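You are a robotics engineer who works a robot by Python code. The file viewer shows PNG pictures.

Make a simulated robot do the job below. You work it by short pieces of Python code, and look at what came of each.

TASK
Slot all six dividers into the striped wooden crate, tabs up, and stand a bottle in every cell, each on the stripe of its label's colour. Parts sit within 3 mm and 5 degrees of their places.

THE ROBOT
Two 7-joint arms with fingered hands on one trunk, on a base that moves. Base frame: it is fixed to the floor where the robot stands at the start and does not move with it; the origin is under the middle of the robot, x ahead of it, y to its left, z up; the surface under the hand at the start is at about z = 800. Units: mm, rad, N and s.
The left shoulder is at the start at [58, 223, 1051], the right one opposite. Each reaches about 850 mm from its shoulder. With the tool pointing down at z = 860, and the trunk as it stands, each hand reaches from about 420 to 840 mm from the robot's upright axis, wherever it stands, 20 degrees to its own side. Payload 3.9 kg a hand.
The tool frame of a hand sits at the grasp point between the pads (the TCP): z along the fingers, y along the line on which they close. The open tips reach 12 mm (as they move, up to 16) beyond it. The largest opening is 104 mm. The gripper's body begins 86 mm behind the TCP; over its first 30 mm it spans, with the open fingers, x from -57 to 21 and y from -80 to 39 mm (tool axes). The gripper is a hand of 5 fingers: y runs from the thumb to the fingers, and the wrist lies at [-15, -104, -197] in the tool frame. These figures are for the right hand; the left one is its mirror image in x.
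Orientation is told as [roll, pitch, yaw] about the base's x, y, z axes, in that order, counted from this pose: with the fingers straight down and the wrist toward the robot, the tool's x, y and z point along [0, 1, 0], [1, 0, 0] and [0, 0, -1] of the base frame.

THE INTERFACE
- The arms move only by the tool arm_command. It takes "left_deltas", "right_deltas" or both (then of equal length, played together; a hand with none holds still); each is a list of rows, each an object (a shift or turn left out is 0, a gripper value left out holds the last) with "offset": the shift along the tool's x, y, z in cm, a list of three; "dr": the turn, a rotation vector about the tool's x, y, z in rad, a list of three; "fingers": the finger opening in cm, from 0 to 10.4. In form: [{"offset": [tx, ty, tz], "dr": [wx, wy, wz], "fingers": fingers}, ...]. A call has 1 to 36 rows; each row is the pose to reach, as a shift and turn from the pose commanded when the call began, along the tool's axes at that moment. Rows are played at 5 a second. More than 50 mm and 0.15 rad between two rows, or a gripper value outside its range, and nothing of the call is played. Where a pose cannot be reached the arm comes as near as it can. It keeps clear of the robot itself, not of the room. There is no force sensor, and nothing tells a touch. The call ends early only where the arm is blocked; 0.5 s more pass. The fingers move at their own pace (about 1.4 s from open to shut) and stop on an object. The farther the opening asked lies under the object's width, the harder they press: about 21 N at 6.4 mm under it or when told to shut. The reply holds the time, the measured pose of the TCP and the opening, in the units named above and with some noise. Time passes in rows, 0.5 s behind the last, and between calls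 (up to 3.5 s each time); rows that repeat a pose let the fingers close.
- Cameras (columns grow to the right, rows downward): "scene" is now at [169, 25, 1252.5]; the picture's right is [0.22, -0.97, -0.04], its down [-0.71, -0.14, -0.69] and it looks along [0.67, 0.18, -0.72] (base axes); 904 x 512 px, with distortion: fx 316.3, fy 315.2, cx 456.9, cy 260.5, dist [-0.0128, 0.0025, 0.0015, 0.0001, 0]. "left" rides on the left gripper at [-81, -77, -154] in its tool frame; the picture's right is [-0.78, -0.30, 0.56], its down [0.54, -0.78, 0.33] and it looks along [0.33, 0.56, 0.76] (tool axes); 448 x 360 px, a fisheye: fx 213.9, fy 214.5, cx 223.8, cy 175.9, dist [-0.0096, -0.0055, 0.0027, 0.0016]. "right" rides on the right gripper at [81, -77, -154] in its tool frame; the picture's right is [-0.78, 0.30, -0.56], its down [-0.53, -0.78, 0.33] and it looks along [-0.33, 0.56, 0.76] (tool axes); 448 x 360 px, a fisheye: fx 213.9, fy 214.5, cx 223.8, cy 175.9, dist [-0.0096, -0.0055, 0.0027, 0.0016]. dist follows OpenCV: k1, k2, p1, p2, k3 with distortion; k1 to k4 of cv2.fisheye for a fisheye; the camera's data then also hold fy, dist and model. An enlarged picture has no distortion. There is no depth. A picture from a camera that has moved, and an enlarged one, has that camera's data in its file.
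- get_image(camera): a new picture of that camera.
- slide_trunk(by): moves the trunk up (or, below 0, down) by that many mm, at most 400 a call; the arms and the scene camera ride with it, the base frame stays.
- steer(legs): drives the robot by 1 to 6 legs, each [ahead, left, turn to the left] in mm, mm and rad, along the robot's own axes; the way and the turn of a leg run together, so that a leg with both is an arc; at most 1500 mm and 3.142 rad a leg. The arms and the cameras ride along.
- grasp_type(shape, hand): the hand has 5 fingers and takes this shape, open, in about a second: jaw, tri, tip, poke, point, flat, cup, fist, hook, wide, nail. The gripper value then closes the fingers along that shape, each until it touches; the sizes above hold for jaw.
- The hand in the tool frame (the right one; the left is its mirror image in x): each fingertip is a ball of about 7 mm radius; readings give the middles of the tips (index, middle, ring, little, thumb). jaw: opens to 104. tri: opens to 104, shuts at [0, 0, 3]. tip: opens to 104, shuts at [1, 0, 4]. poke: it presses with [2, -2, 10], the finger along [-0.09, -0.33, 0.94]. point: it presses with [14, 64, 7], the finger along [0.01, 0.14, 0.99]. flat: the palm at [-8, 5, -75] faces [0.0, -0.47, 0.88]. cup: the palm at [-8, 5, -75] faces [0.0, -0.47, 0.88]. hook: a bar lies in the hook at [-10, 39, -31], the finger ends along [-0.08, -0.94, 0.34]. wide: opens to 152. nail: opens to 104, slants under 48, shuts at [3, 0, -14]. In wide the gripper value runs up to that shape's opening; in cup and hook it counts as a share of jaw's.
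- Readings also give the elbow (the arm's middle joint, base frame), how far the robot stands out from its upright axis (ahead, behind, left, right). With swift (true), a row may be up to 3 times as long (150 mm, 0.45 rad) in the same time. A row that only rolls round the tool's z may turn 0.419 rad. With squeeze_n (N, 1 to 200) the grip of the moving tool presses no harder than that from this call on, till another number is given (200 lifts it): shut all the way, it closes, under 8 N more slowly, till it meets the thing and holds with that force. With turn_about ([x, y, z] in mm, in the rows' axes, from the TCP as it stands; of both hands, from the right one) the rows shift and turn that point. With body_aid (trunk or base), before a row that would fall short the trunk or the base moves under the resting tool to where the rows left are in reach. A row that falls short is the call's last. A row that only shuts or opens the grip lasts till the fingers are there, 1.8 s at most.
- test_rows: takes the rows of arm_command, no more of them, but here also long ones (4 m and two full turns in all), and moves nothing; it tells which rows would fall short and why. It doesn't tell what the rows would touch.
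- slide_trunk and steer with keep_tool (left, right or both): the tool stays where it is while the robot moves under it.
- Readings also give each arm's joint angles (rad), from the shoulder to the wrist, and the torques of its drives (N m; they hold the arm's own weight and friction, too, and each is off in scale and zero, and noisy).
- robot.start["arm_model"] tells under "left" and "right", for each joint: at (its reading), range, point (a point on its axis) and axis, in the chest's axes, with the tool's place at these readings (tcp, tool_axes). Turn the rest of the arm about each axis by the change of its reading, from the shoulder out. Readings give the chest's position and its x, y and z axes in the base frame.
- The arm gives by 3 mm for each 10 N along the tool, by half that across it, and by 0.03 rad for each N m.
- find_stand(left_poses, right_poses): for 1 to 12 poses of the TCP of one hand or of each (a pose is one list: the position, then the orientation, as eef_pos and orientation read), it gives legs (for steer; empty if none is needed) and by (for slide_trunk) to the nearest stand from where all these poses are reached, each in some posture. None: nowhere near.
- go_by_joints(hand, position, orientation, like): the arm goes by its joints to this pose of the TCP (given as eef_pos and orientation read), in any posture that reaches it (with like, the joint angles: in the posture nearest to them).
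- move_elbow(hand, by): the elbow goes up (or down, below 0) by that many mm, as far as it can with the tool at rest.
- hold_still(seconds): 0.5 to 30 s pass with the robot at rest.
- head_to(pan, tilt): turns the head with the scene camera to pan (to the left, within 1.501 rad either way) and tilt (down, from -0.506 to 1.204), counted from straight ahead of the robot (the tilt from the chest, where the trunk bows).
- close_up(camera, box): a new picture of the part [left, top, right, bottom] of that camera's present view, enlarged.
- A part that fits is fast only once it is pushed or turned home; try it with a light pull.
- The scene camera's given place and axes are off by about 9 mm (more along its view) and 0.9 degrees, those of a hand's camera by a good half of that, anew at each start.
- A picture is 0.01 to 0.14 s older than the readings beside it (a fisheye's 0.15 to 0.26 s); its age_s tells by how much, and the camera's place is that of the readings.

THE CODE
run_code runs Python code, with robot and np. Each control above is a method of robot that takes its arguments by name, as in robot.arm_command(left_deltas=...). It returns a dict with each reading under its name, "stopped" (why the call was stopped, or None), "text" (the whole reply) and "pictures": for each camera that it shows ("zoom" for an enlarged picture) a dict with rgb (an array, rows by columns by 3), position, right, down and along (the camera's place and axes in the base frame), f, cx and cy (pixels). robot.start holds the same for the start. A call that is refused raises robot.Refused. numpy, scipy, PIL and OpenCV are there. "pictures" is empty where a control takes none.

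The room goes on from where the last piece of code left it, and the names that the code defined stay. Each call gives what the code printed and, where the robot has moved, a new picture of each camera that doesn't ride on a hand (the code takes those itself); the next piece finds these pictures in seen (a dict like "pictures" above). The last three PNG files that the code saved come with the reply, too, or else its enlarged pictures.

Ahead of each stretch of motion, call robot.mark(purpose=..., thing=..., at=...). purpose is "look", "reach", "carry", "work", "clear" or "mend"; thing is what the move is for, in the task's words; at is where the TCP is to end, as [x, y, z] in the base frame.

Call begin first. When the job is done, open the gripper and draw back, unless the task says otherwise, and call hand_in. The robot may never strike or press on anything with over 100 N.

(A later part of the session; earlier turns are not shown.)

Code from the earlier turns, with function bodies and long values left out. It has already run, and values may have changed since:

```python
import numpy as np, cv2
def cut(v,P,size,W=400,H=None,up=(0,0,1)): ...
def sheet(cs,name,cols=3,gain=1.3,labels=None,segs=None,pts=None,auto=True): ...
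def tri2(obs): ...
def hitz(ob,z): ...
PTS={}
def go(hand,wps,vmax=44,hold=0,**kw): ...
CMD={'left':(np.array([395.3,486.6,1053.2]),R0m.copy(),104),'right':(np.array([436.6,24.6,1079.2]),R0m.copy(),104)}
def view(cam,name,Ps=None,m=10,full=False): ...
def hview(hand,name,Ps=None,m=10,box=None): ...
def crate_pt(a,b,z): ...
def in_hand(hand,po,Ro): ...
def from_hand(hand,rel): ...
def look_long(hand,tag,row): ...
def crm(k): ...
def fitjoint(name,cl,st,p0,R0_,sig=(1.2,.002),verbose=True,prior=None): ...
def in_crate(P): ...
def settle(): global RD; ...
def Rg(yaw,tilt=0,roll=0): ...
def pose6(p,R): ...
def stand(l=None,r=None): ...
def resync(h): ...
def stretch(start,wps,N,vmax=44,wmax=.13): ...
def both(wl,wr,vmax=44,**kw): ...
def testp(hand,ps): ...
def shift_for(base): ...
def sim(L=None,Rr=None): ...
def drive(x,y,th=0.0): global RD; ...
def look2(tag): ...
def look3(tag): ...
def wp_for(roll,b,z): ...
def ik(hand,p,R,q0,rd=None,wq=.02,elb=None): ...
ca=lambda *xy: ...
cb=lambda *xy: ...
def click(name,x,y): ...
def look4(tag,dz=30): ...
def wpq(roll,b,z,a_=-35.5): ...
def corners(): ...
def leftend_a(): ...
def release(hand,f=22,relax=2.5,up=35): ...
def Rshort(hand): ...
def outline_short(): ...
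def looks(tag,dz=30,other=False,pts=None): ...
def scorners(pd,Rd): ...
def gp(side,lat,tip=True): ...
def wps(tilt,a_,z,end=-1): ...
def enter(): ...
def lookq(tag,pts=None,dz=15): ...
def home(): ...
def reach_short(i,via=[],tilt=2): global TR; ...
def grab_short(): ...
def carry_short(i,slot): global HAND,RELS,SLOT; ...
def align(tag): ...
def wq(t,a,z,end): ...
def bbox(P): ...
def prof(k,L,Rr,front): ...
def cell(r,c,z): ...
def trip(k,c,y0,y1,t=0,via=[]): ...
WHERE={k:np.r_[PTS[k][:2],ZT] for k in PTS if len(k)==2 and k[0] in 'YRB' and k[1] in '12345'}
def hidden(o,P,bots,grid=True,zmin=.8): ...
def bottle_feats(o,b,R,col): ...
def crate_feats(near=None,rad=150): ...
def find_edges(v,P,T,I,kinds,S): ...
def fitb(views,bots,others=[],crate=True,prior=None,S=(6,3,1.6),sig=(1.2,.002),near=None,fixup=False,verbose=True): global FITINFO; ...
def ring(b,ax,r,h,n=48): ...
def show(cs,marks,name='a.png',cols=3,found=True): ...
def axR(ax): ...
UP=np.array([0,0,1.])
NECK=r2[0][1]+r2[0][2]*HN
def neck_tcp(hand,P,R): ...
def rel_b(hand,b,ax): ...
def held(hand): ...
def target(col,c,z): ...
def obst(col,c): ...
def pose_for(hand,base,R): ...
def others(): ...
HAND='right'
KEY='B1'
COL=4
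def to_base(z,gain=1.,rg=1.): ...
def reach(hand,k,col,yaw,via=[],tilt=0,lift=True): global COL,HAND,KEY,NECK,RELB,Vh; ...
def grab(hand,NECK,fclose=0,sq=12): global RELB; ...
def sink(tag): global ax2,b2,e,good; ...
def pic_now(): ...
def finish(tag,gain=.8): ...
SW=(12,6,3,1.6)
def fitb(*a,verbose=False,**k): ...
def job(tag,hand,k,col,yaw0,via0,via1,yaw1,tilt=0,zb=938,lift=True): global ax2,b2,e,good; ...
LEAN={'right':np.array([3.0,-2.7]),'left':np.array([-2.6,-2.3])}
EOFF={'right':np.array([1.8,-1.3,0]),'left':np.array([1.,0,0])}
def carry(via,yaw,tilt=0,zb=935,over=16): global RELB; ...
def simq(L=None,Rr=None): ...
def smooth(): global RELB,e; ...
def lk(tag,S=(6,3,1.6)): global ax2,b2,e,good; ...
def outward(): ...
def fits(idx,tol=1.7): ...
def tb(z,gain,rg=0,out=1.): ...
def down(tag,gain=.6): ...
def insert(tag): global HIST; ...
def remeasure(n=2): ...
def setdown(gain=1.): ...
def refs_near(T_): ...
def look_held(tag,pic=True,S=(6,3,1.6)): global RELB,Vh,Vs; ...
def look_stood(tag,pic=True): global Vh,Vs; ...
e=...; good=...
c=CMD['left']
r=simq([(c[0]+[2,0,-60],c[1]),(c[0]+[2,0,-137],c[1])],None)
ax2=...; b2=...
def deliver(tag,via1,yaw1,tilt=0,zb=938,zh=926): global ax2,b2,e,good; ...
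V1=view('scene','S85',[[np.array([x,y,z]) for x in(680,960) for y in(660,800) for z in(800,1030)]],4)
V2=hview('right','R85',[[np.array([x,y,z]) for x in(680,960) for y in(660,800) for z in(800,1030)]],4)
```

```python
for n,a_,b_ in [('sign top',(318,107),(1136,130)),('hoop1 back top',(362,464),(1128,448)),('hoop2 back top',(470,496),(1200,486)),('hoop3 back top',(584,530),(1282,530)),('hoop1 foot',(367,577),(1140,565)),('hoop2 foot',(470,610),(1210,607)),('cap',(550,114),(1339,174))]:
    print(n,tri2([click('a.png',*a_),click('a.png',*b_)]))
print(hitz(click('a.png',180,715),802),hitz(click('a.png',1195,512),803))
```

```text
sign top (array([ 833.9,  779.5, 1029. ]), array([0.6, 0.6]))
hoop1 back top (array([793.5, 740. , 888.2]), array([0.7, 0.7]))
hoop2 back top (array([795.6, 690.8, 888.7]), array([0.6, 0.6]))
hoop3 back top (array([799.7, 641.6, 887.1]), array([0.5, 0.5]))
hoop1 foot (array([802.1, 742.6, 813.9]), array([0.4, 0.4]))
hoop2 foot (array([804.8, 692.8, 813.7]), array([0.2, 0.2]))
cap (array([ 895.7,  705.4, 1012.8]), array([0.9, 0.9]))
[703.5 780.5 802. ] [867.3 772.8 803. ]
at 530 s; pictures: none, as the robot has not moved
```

```python
LEAN['left']=np.array([-3.2,3-3.5]);EOFF['left']=np.array([0.,2.5,0])
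if reach('left','B4',3,-4,[dict(p=[640,675,1100],R=Rg(-45,3),r=80)],3) and grab('left',NECK):
    print(deliver('86',lambda c:[dict(p=c+[-8,-2,140],v=26,r=38),dict(p=crate_pt(230,71,1166),R=Rg(-55,3),r=60),dict(p=crate_pt(135,71,1167),R=Rg(-78,3),r=20,v=28)],-87,3,zb=963,zh=944))
```

```text
left 18 every row is in reach
left pos [ 889.4  700.1 1031.1] rpy deg [0.29, -2.98, -4.18] grip 44.3 | err [-0.7 -1.7 -2.2] [0.29, 0.0, -0.17] elbow [484.4, 801.1, 1206.1]
t 535.1 stopped None base [174.3, 445.2, 0.009] chest [147.1, 444.4, 1226.3]
[1.499, 0.468, -1.358, 0.817, 1.196, -0.974, 0.309]
B4 seen by the hand at [ 0.1  0.2 -0.7] [ 0.  -0.2] {('PB4', 0): (48, 49)}
offset [ 2.4 -0.8  2.9] 44.3 [483.9, 799.0, 1193.8]
gripped 19.7 [-1.  -0.5  0.1] [[-5.7, 17.9, 4.4], [10.4, 19.4, 4.1], [27.9, 13.1, 1.4], [43.1, 15.2, -11.1], [0.1, -16.9, 3.3]]
left 25 every row is in reach
gaps to other bottles [323, 322, 320, 315, 306, 289, 268, 248, 227, 207, 186, 165, 145, 126, 105, 85, 67, 50, 36, 24, 20, 17, 15]
left pos [ 504.4  663.1 1145.8] rpy deg [2.92, -3.61, -87.03] grip 18.1 | err [-0.9 -2.5 -0.6] [0.23, 0.34, 0.02] elbow [302.1, 973.4, 1218.4]
t 545.1 stopped None base [174.3, 445.2, 0.009] chest [145.1, 446.3, 1230.6]
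[[-6.2, 17.0, 3.9], [10.4, 19.4, 4.1], [27.5, 11.4, 1.2], [42.6, 13.8, -12.0], [0.1, -16.9, 3.3]] [1.395, 1.237, -0.983, 2.073, 2.117, -1.363, -0.656]
86 base off a,b [-4.6  1.9] z 941.4 lean [1.49, 0.38] moved in hand [-2.   1.5 -2. ] neck in hand [4.2 1.  6.8]
{('S86', 0): (51, 53), ('S86', -1): (65, 66), ('S86', -2): (24, 24), ('H86', 0): (39, 43), ('H86', -1): (44, 46), ('H86', -2): (14, 15)}
86c0 base off a,b [ 0. -2.] z 884.2 lean [0.74, 0.77] moved in hand [-4.2 -0.3 -0.2] neck in hand [2.2 0.2 6.8]
   mean base off [ 0. -2.]
86c1 base off a,b [ 3.1 -0.8] z 883.1 lean [0.28, 0.94] moved in hand [ 2.8 -0.2 -0.4] neck in hand [ 3.4 -0.1  7.3]
   mean base off [ 2.3 -0.4]
86a base off a,b [ 2.2 -1.1] z 869.5 lean [0.29, 1.2] moved in hand [-0.  -1.1  0.5] neck in hand [ 2.6 -0.2  6.7]
   mean base off [ 1.7 -0.3]
left pos [ 508.5  662.8 1019.5] rpy deg [4.3, -3.78, -87.03] grip 19.0 | err [ 2.  -2.2 -1.5] [-0.16, 0.08, 0.11] elbow [277.1, 981.2, 1188.6]
t 552.8 stopped None base [174.3, 445.2, 0.009] chest [145.0, 446.3, 1230.6]
[[-5.7, 16.0, 4.3], [10.8, 18.0, 3.7], [27.5, 11.4, 1.2], [42.6, 13.8, -12.0], [0.1, -16.9, 3.3]]
86b base off a,b [-0.  -1.6] z 815.1 lean [0.92, 1.42] moved in hand [-1.4 -2.1  0. ] neck in hand [2.9 0.3 6.8]
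   mean base off [ 1.5 -0.9]
INSERT STOPPED {('S86b', 0): (16, 16), ('S86b', -1): (65, 66), ('S86b', -2): (23, 23), ('H86b', 0): (21, 23), ('H86b', -1): (41, 43), ('H86b', -2): (13, 15)} [0.6 0.7 0.3]
False
at 553 s; pictures: scene, a.png
```

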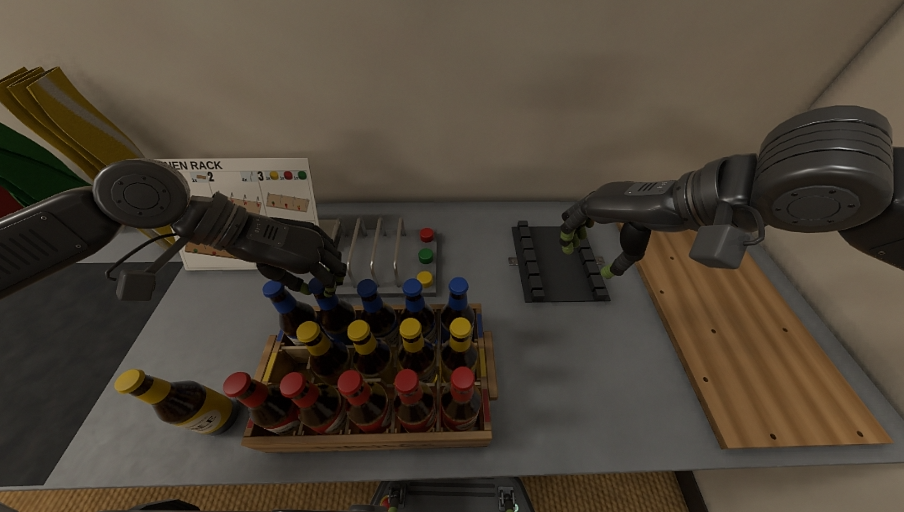

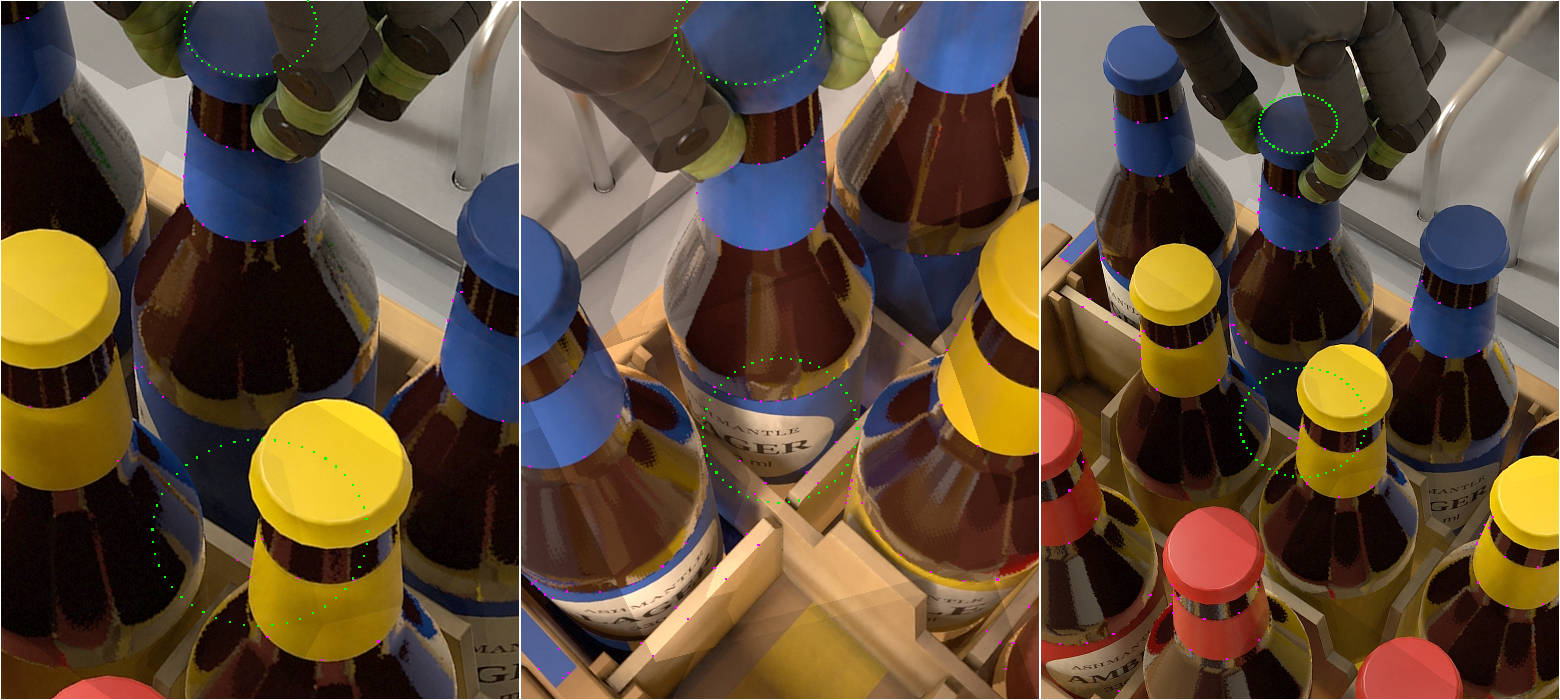

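```python
ok=finish('86f');b2=WHERE[KEY];ax2=UP
print(ok,FITINFO['inl'],FITINFO['sd'][:3]);pic_now()
```

```text
open 39.0 [[-5.9, 26.7, 4.4], [11.5, 28.1, 3.3], [28.3, 27.7, 0.6], [42.5, 29.5, -12.4], [0.3, -28.7, 3.2]]
86f B4 stands off its nominal place by a,b [ 1.3 -0.2] z 811.2 lean [0.03, -0.0]
True {('S86f', 0): (14, 14), ('S86f', -1): (66, 67), ('S86f', -2): (23, 23), ('H86f', 0): (21, 23), ('H86f', -1): (38, 44), ('H86f', -2): (17, 18)} [0.3 0.2 0.3]
at 556 s; pictures: scene, a.png
```

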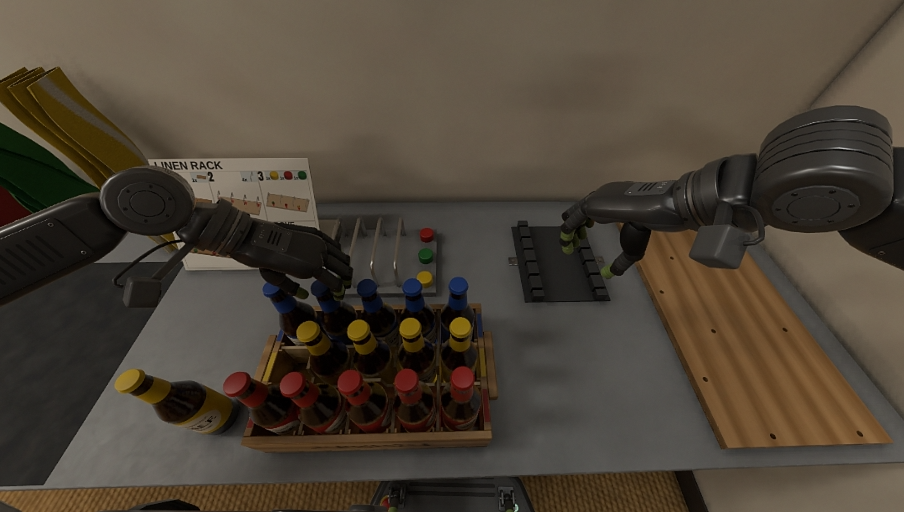

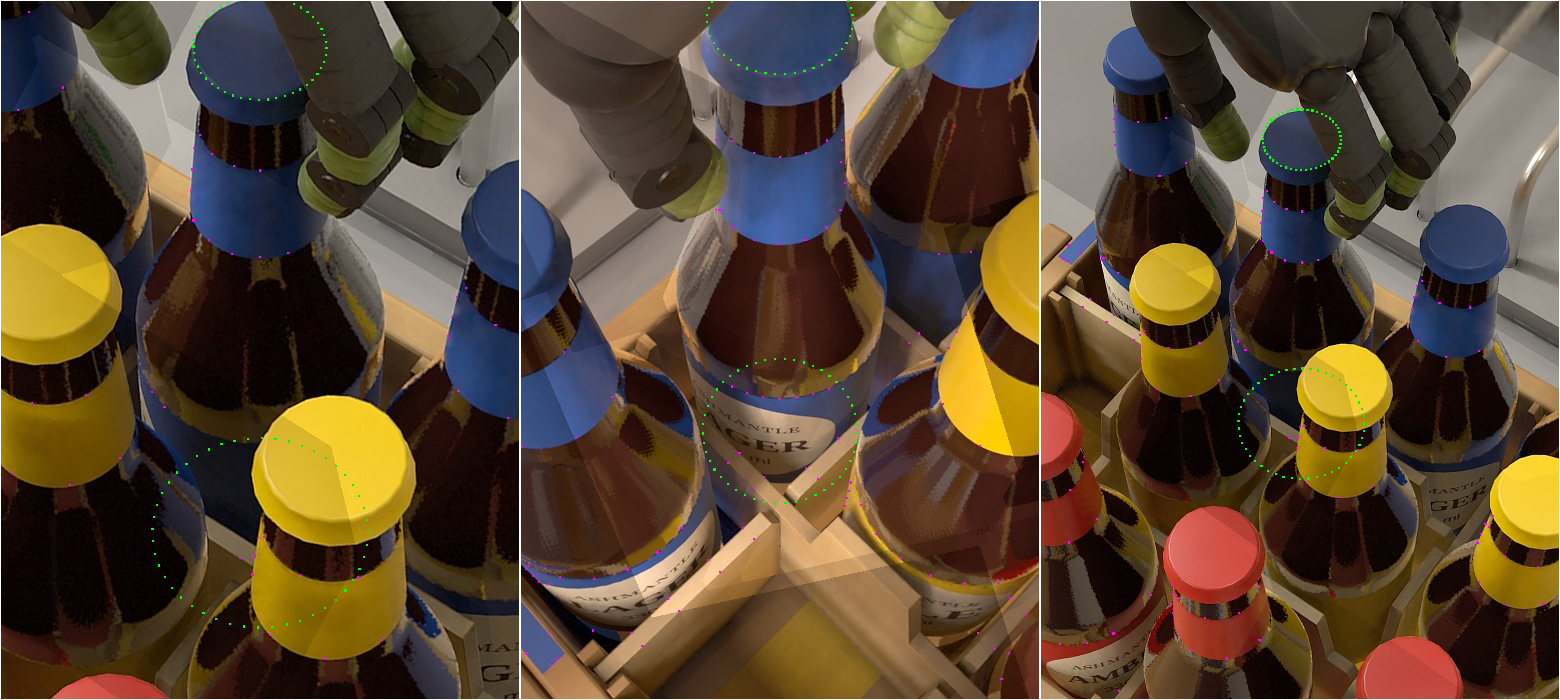

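```python
LEAN['left']=np.array([-3.6,-3.0]);EOFF['left']=np.array([0.5,2.2,0])
_lh=look_held
def look_held(*a,**k):
    e,b2,ax2,g=_lh(*a,**k);return e,b2,ax2,sum(v[0] for k,v in FITINFO['inl'].items() if k[1]==0)>=30 and FITINFO['sd'][:2].max()<.9
if reach('left','Y5',4,-68,[],0) and grab('left',NECK):
    print(deliver('87',lambda c:[dict(p=c+[6,-4,158],v=30,r=45),dict(p=crate_pt(-2,222,1168),R=Rg(-80,2),r=30,v=28)],-87,0,zb=963,zh=944))
```

```text
left 12 every row is in reach
left pos [ 363.   867.9 1032.6] rpy deg [0.23, 0.0, -68.24] grip 41.9 | err [ 1.6 -3.  -0.9] [0.09, -0.21, -0.24] elbow [38.0, 959.5, 1286.1]
t 560.2 stopped None base [174.3, 445.2, 0.009] chest [142.4, 445.4, 1226.4]
[1.216, 2.112, -1.361, 2.142, 2.307, -1.173, -1.349]
Y5 seen by the hand at [ 1.4 -0.8 -0.4] [0.  0.1] {('PY5', 0): (47, 47)}
offset [ 0.1 -0.3  0.4] 41.9 [44.7, 960.1, 1283.4]
gripped 21.7 [ 0.5 -0.7  0.4] [[-5.9, 18.9, 3.8], [10.9, 18.7, 4.0], [27.4, 13.4, 1.3], [43.0, 15.0, -11.9], [-1.2, -16.3, 2.3]]
left 14 every row is in reach
gaps to other bottles [89, 89, 88, 89, 83, 68, 54, 38, 23, 21, 17, 15]
left pos [ 433.   727.9 1145.8] rpy deg [3.5, -3.15, -86.86] grip 19.7 | err [ 1.6 -3.3 -1. ] [-0.08, 0.07, -0.01] elbow [185.8, 996.5, 1243.7]
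t 567.7 stopped None base [174.3, 445.2, 0.009] chest [143.9, 447.0, 1228.1]
[[-6.8, 17.7, 3.7], [11.1, 16.8, 3.6], [28.4, 12.2, 1.3], [43.5, 13.5, -12.5], [-0.9, -16.2, 2.7]] [1.169, 1.611, -0.761, 2.206, 2.323, -1.375, -0.869]
87 base off a,b [4.6 1.4] z 941.6 lean [-1.27, -0.26] moved in hand [ 3.7  3.  -1.4] neck in hand [0.3 0.1 6.3]
{('S87', 0): (45, 46), ('S87', -1): (51, 51), ('S87', -2): (23, 23), ('H87', 0): (51, 53), ('H87', -1): (37, 41), ('H87', -2): (6, 6)}
87d base off a,b [-0.5  0.8] z 884.2 lean [-0.85, 0.09] moved in hand [-0.1 -1.4 -1.4] neck in hand [1.5 0.4 7.8]
   mean base off [0.3 1.3]
87a base off a,b [-2.3  2.1] z 869.4 lean [-0.52, -0.29] moved in hand [-2.1  0.4  1.8] neck in hand [1.4 0.8 6. ]
   mean base off [-1.1  1.5]
left pos [ 428.9  726.3 1020.4] rpy deg [3.5, -3.15, -86.86] grip 20.9 | err [ 0.8 -3.5 -0.2] [-0.08, 0.07, -0.01] elbow [165.6, 994.6, 1251.8]
t 574.8 stopped None base [174.3, 445.2, 0.009] chest [143.8, 447.0, 1228.1]
[[-6.6, 16.9, 3.2], [10.7, 17.2, 3.7], [28.4, 12.2, 1.3], [43.5, 13.5, -12.5], [-0.4, -17.4, 1.9]]
87b base off a,b [-0.7 -0.5] z 815.3 lean [-0.61, 0.43] moved in hand [-0.9  0.2 -1.3] neck in hand [ 1.5 -1.6  7.2]
   mean base off [-0.4  0.7]
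open 41.3 [[-5.5, 27.2, 4.2], [11.5, 27.9, 3.4], [28.1, 27.9, 1.8], [43.6, 30.2, -12.5], [-0.2, -29.3, 2.8]]
87f Y5 stands off its nominal place by a,b [ 0.2 -0.1] z 811.3 lean [0.01, 0.38]
True
at 578 s; pictures: scene, a.png
```

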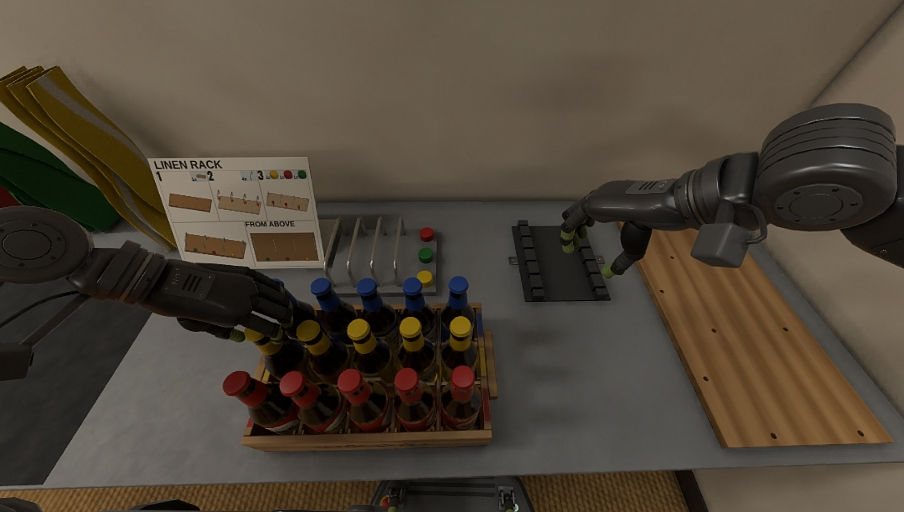

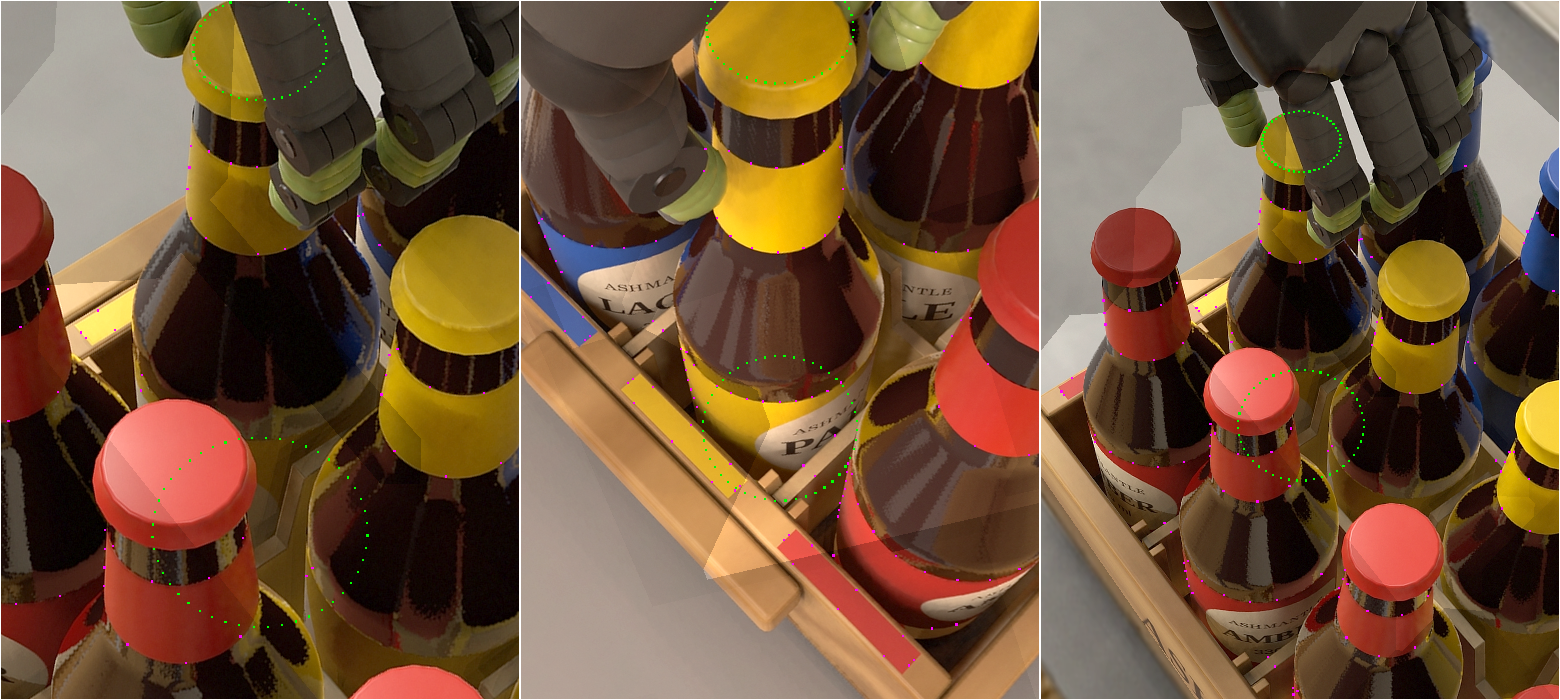

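```python
c=CMD['left'][0]
robot.mark(purpose='clear',thing='yellow bottle',at=[450,880,1105])
go('left',[dict(p=c+[0,0,75],v=20,r=36),dict(p=[450,880,1105],R=Rg(-75,2),f=50)]);settle()
allbox=[crate_pt(a,b_,z) for a in(-125,125) for b_ in(-200,200) for z in(870,1028)]
Vs=view('scene','S90',[allbox],4);Vl=hview('left','L90',[allbox],4);Vr=hview('right','R90',[allbox],4)
ks=sorted(WHERE,key=lambda k:(round(in_crate(WHERE[k])[0]/71),round(in_crate(WHERE[k])[1]/71)))
for vs in([Vs],[Vs,Vl,Vr]):
    r=fitb(vs,[(k[0],np.r_[WHERE[k][:2],811.3],UP) for k in ks],[],fixup=True,sig=(2,.003),S=(3.5,2.2,1.6),near=None)
    print([(v.cam,v.extra[:3].round(1).tolist(),np.degrees(v.extra[3:]).round(2).tolist()) for v in vs],{k:v for k,v in FITINFO['inl'].items() if k[1]<0})
    for i,(k,x) in enumerate(zip(ks,r)):
        q=in_crate(x[1]);n=np.round(q[:2]/71)*71;print(k,n,'off',(q[:2]-n).round(1),'=',np.hypot(*(q[:2]-n)).round(1),'earlier',(in_crate(WHERE[k])[:2]-n).round(1),'z',x[1][2].round(1),'inl',sum(v[0] for kk,v in FITINFO['inl'].items() if kk[1]==i))
show([cut(Vs,crate_pt(0,0,930),470,1100,800)],[ring(x[1],UP,14,212.6) for x in r],name='a.png',cols=1)
show([cut(Vl,crate_pt(0,40,930),420,780,700),cut(Vr,crate_pt(0,-40,930),420,780,700)],[ring(x[1],UP,14,212.6) for x in r],name='b.png',cols=2)
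```

```text
left pos [ 450.7  877.6 1104.7] rpy deg [-0.06, -1.95, -75.0] grip 49.2 | err [ 0.7 -2.4 -0.3] [0.04, 0.07, -0.0] elbow [134.7, 992.0, 1269.2]
t 580.6 stopped None base [174.3, 445.2, 0.009] chest [143.3, 447.0, 1227.7]
[('scene', [0.6, 0.4, -0.3], [0.06, -0.06, 0.05])] {('S90', -1): (47, 47)}
R2 [ -71. -142.] off [ 0.8 -1.1] = 1.4 earlier [ 0.5 -0.8] z 811.3 inl 28
R3 [-71. -71.] off [-0.7 -0.4] = 0.8 earlier [-1.1  0.2] z 811.3 inl 34
R5 [-71.   0.] off [-0.6  0.5] = 0.8 earlier [-0.8  0.5] z 811.3 inl 40
R4 [-71.  71.] off [-2.  1.] = 2.3 earlier [-2.1  1.2] z 811.3 inl 39
R1 [-71. 142.] off [-0.2  0.4] = 0.5 earlier [-0.4  0.5] z 811.3 inl 29
Y2 [   0. -142.] off [1.4 1.7] = 2.2 earlier [ 0.7 -0.3] z 811.3 inl 22
Y1 [  0. -71.] off [ 1.9 -0.6] = 2.0 earlier [ 1.2 -0.6] z 811.3 inl 16
Y4 [0. 0.] off [0.1 1.4] = 1.4 earlier [-0.4  1.4] z 811.2 inl 20
Y3 [-0. 71.] off [-0.3  0.6] = 0.7 earlier [-0.7  0.2] z 811.2 inl 22
Y5 [  0. 142.] off [0.5 1.3] = 1.4 earlier [ 0.2 -0.1] z 811.3 inl 11
B3 [  71. -142.] off [1.3 0.1] = 1.3 earlier [0.4 0.4] z 811.3 inl 21
B2 [ 71. -71.] off [-0.2  0.7] = 0.7 earlier [-0.7  0.7] z 811.3 inl 18
B5 [71.  0.] off [0.3 0. ] = 0.3 earlier [-0.6  0. ] z 811.3 inl 15
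B4 [71. 71.] off [ 2.  -0.2] = 2.0 earlier [ 1.3 -0.2] z 811.3 inl 15
B1 [ 71. 142.] off [1.6 1.9] = 2.4 earlier [0.7 1.1] z 811.3 inl 14
[('scene', [-0.5, 0.7, -0.0], [0.04, 0.05, 0.02]), ('left', [1.6, 0.3, 0.2], [-0.04, 0.07, 0.12]), ('right', [-1.7, 0.5, 2.1], [0.06, 0.08, 0.06])] {('S90', -1): (42, 48), ('L90', -1): (53, 55), ('R90', -1): (59, 61)}
R2 [ -71. -142.] off [ 0.4 -1. ] = 1.0 earlier [ 0.5 -0.8] z 811.7 inl 61
R3 [-71. -71.] off [-1.2 -0.3] = 1.2 earlier [-1.1  0.2] z 811.8 inl 61
R5 [-71.   0.] off [-1.1  0.3] = 1.1 earlier [-0.8  0.5] z 811.9 inl 82
R4 [-71.  71.] off [-2.4  0.7] = 2.5 earlier [-2.1  1.2] z 812.0 inl 77
R1 [-71. 142.] off [-0.6 -0.2] = 0.7 earlier [-0.4  0.5] z 812.0 inl 78
Y2 [   0. -142.] off [ 0.9 -0.5] = 1.1 earlier [ 0.7 -0.3] z 811.3 inl 58
Y1 [  0. -71.] off [ 1.5 -0.5] = 1.6 earlier [ 1.2 -0.6] z 811.5 inl 48
Y4 [-0.  0.] off [-0.5  1.3] = 1.4 earlier [-0.4  1.4] z 811.6 inl 54
Y3 [-0. 71.] off [-0.9  0.1] = 0.9 earlier [-0.7  0.2] z 811.8 inl 48
Y5 [ -0. 142.] off [-0.2  0.5] = 0.5 earlier [ 0.2 -0.1] z 811.7 inl 46
B3 [  71. -142.] off [0.7 0.3] = 0.8 earlier [0.4 0.4] z 811.4 inl 63
B2 [ 71. -71.] off [-1.   0.7] = 1.2 earlier [-0.7  0.7] z 811.8 inl 50
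B5 [71. -0.] off [-0.6 -0.2] = 0.6 earlier [-0.6  0. ] z 811.9 inl 44
B4 [71. 71.] off [ 1.  -0.7] = 1.2 earlier [ 1.3 -0.2] z 811.9 inl 46
B1 [ 71. 142.] off [0.5 0.9] = 1.0 earlier [0.7 1.1] z 812.0 inl 57
at 581 s; pictures: scene, a.png, b.png
```

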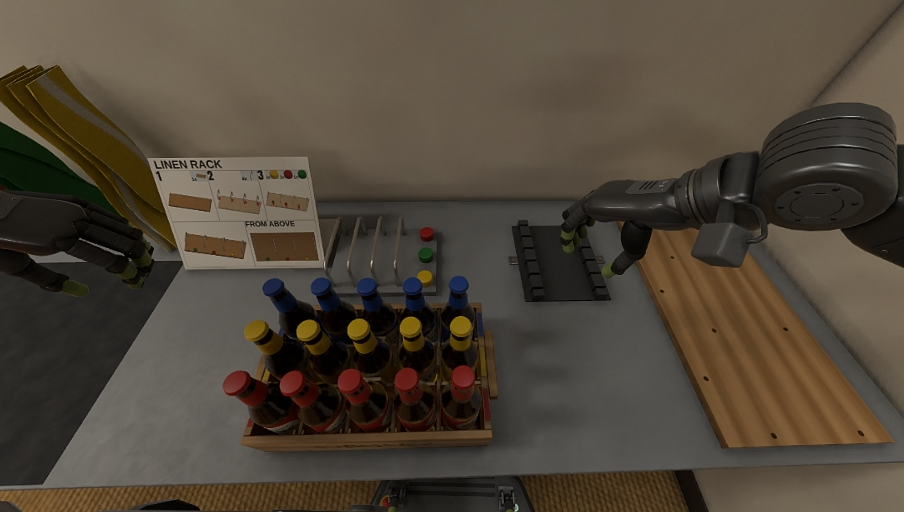

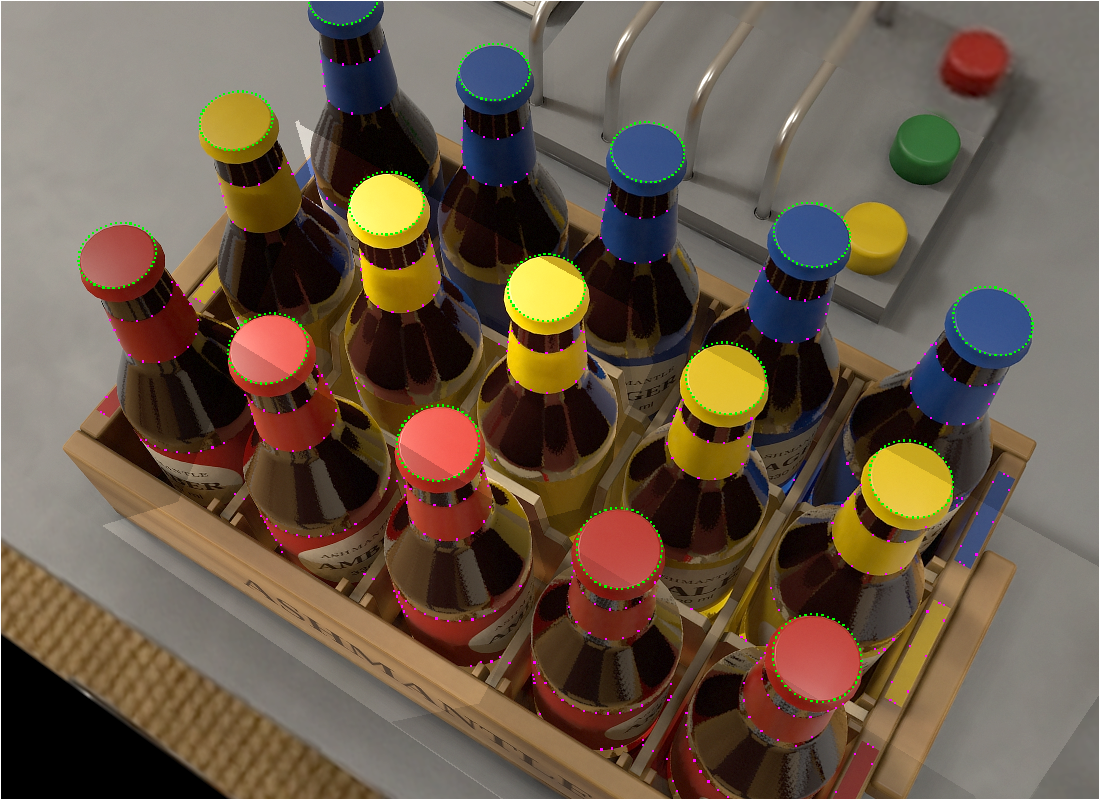

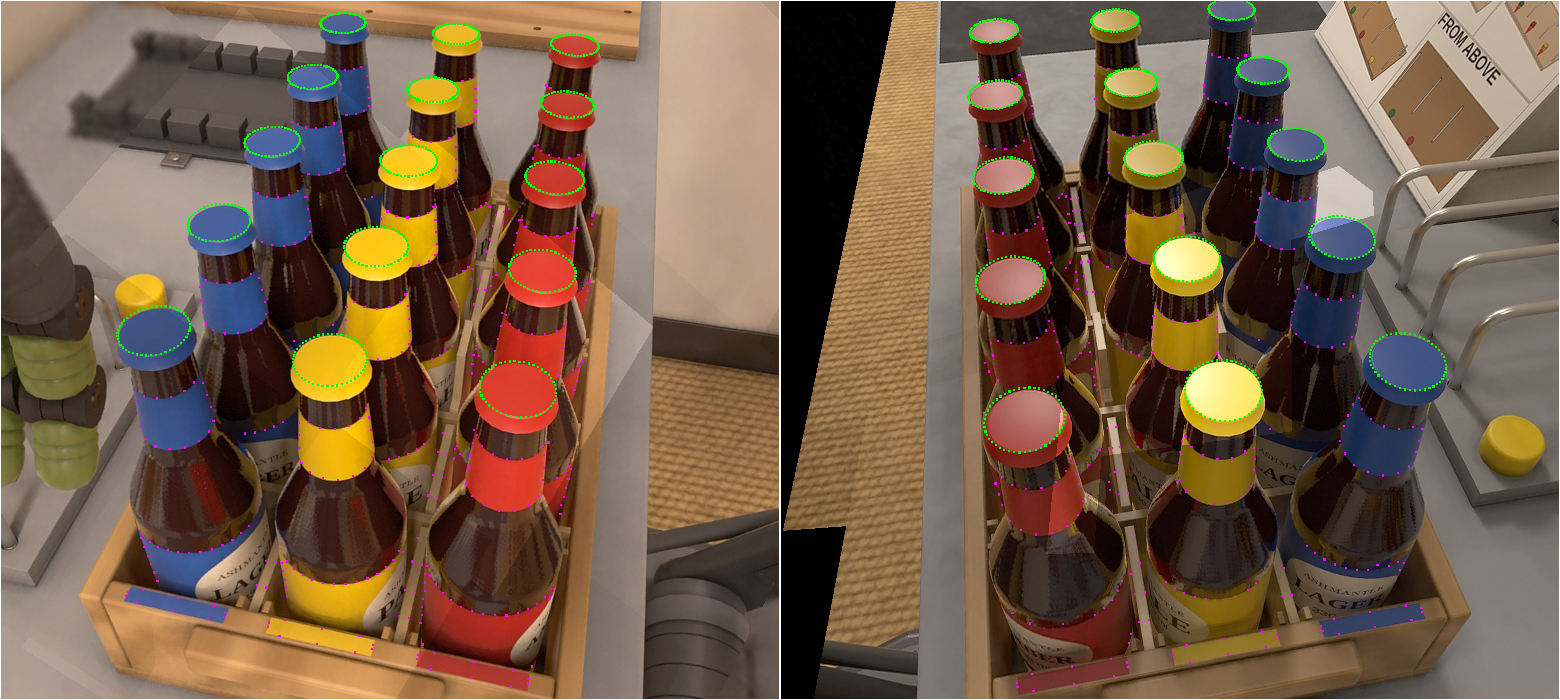

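Request:
hand_in()

```text
Handed in.
```

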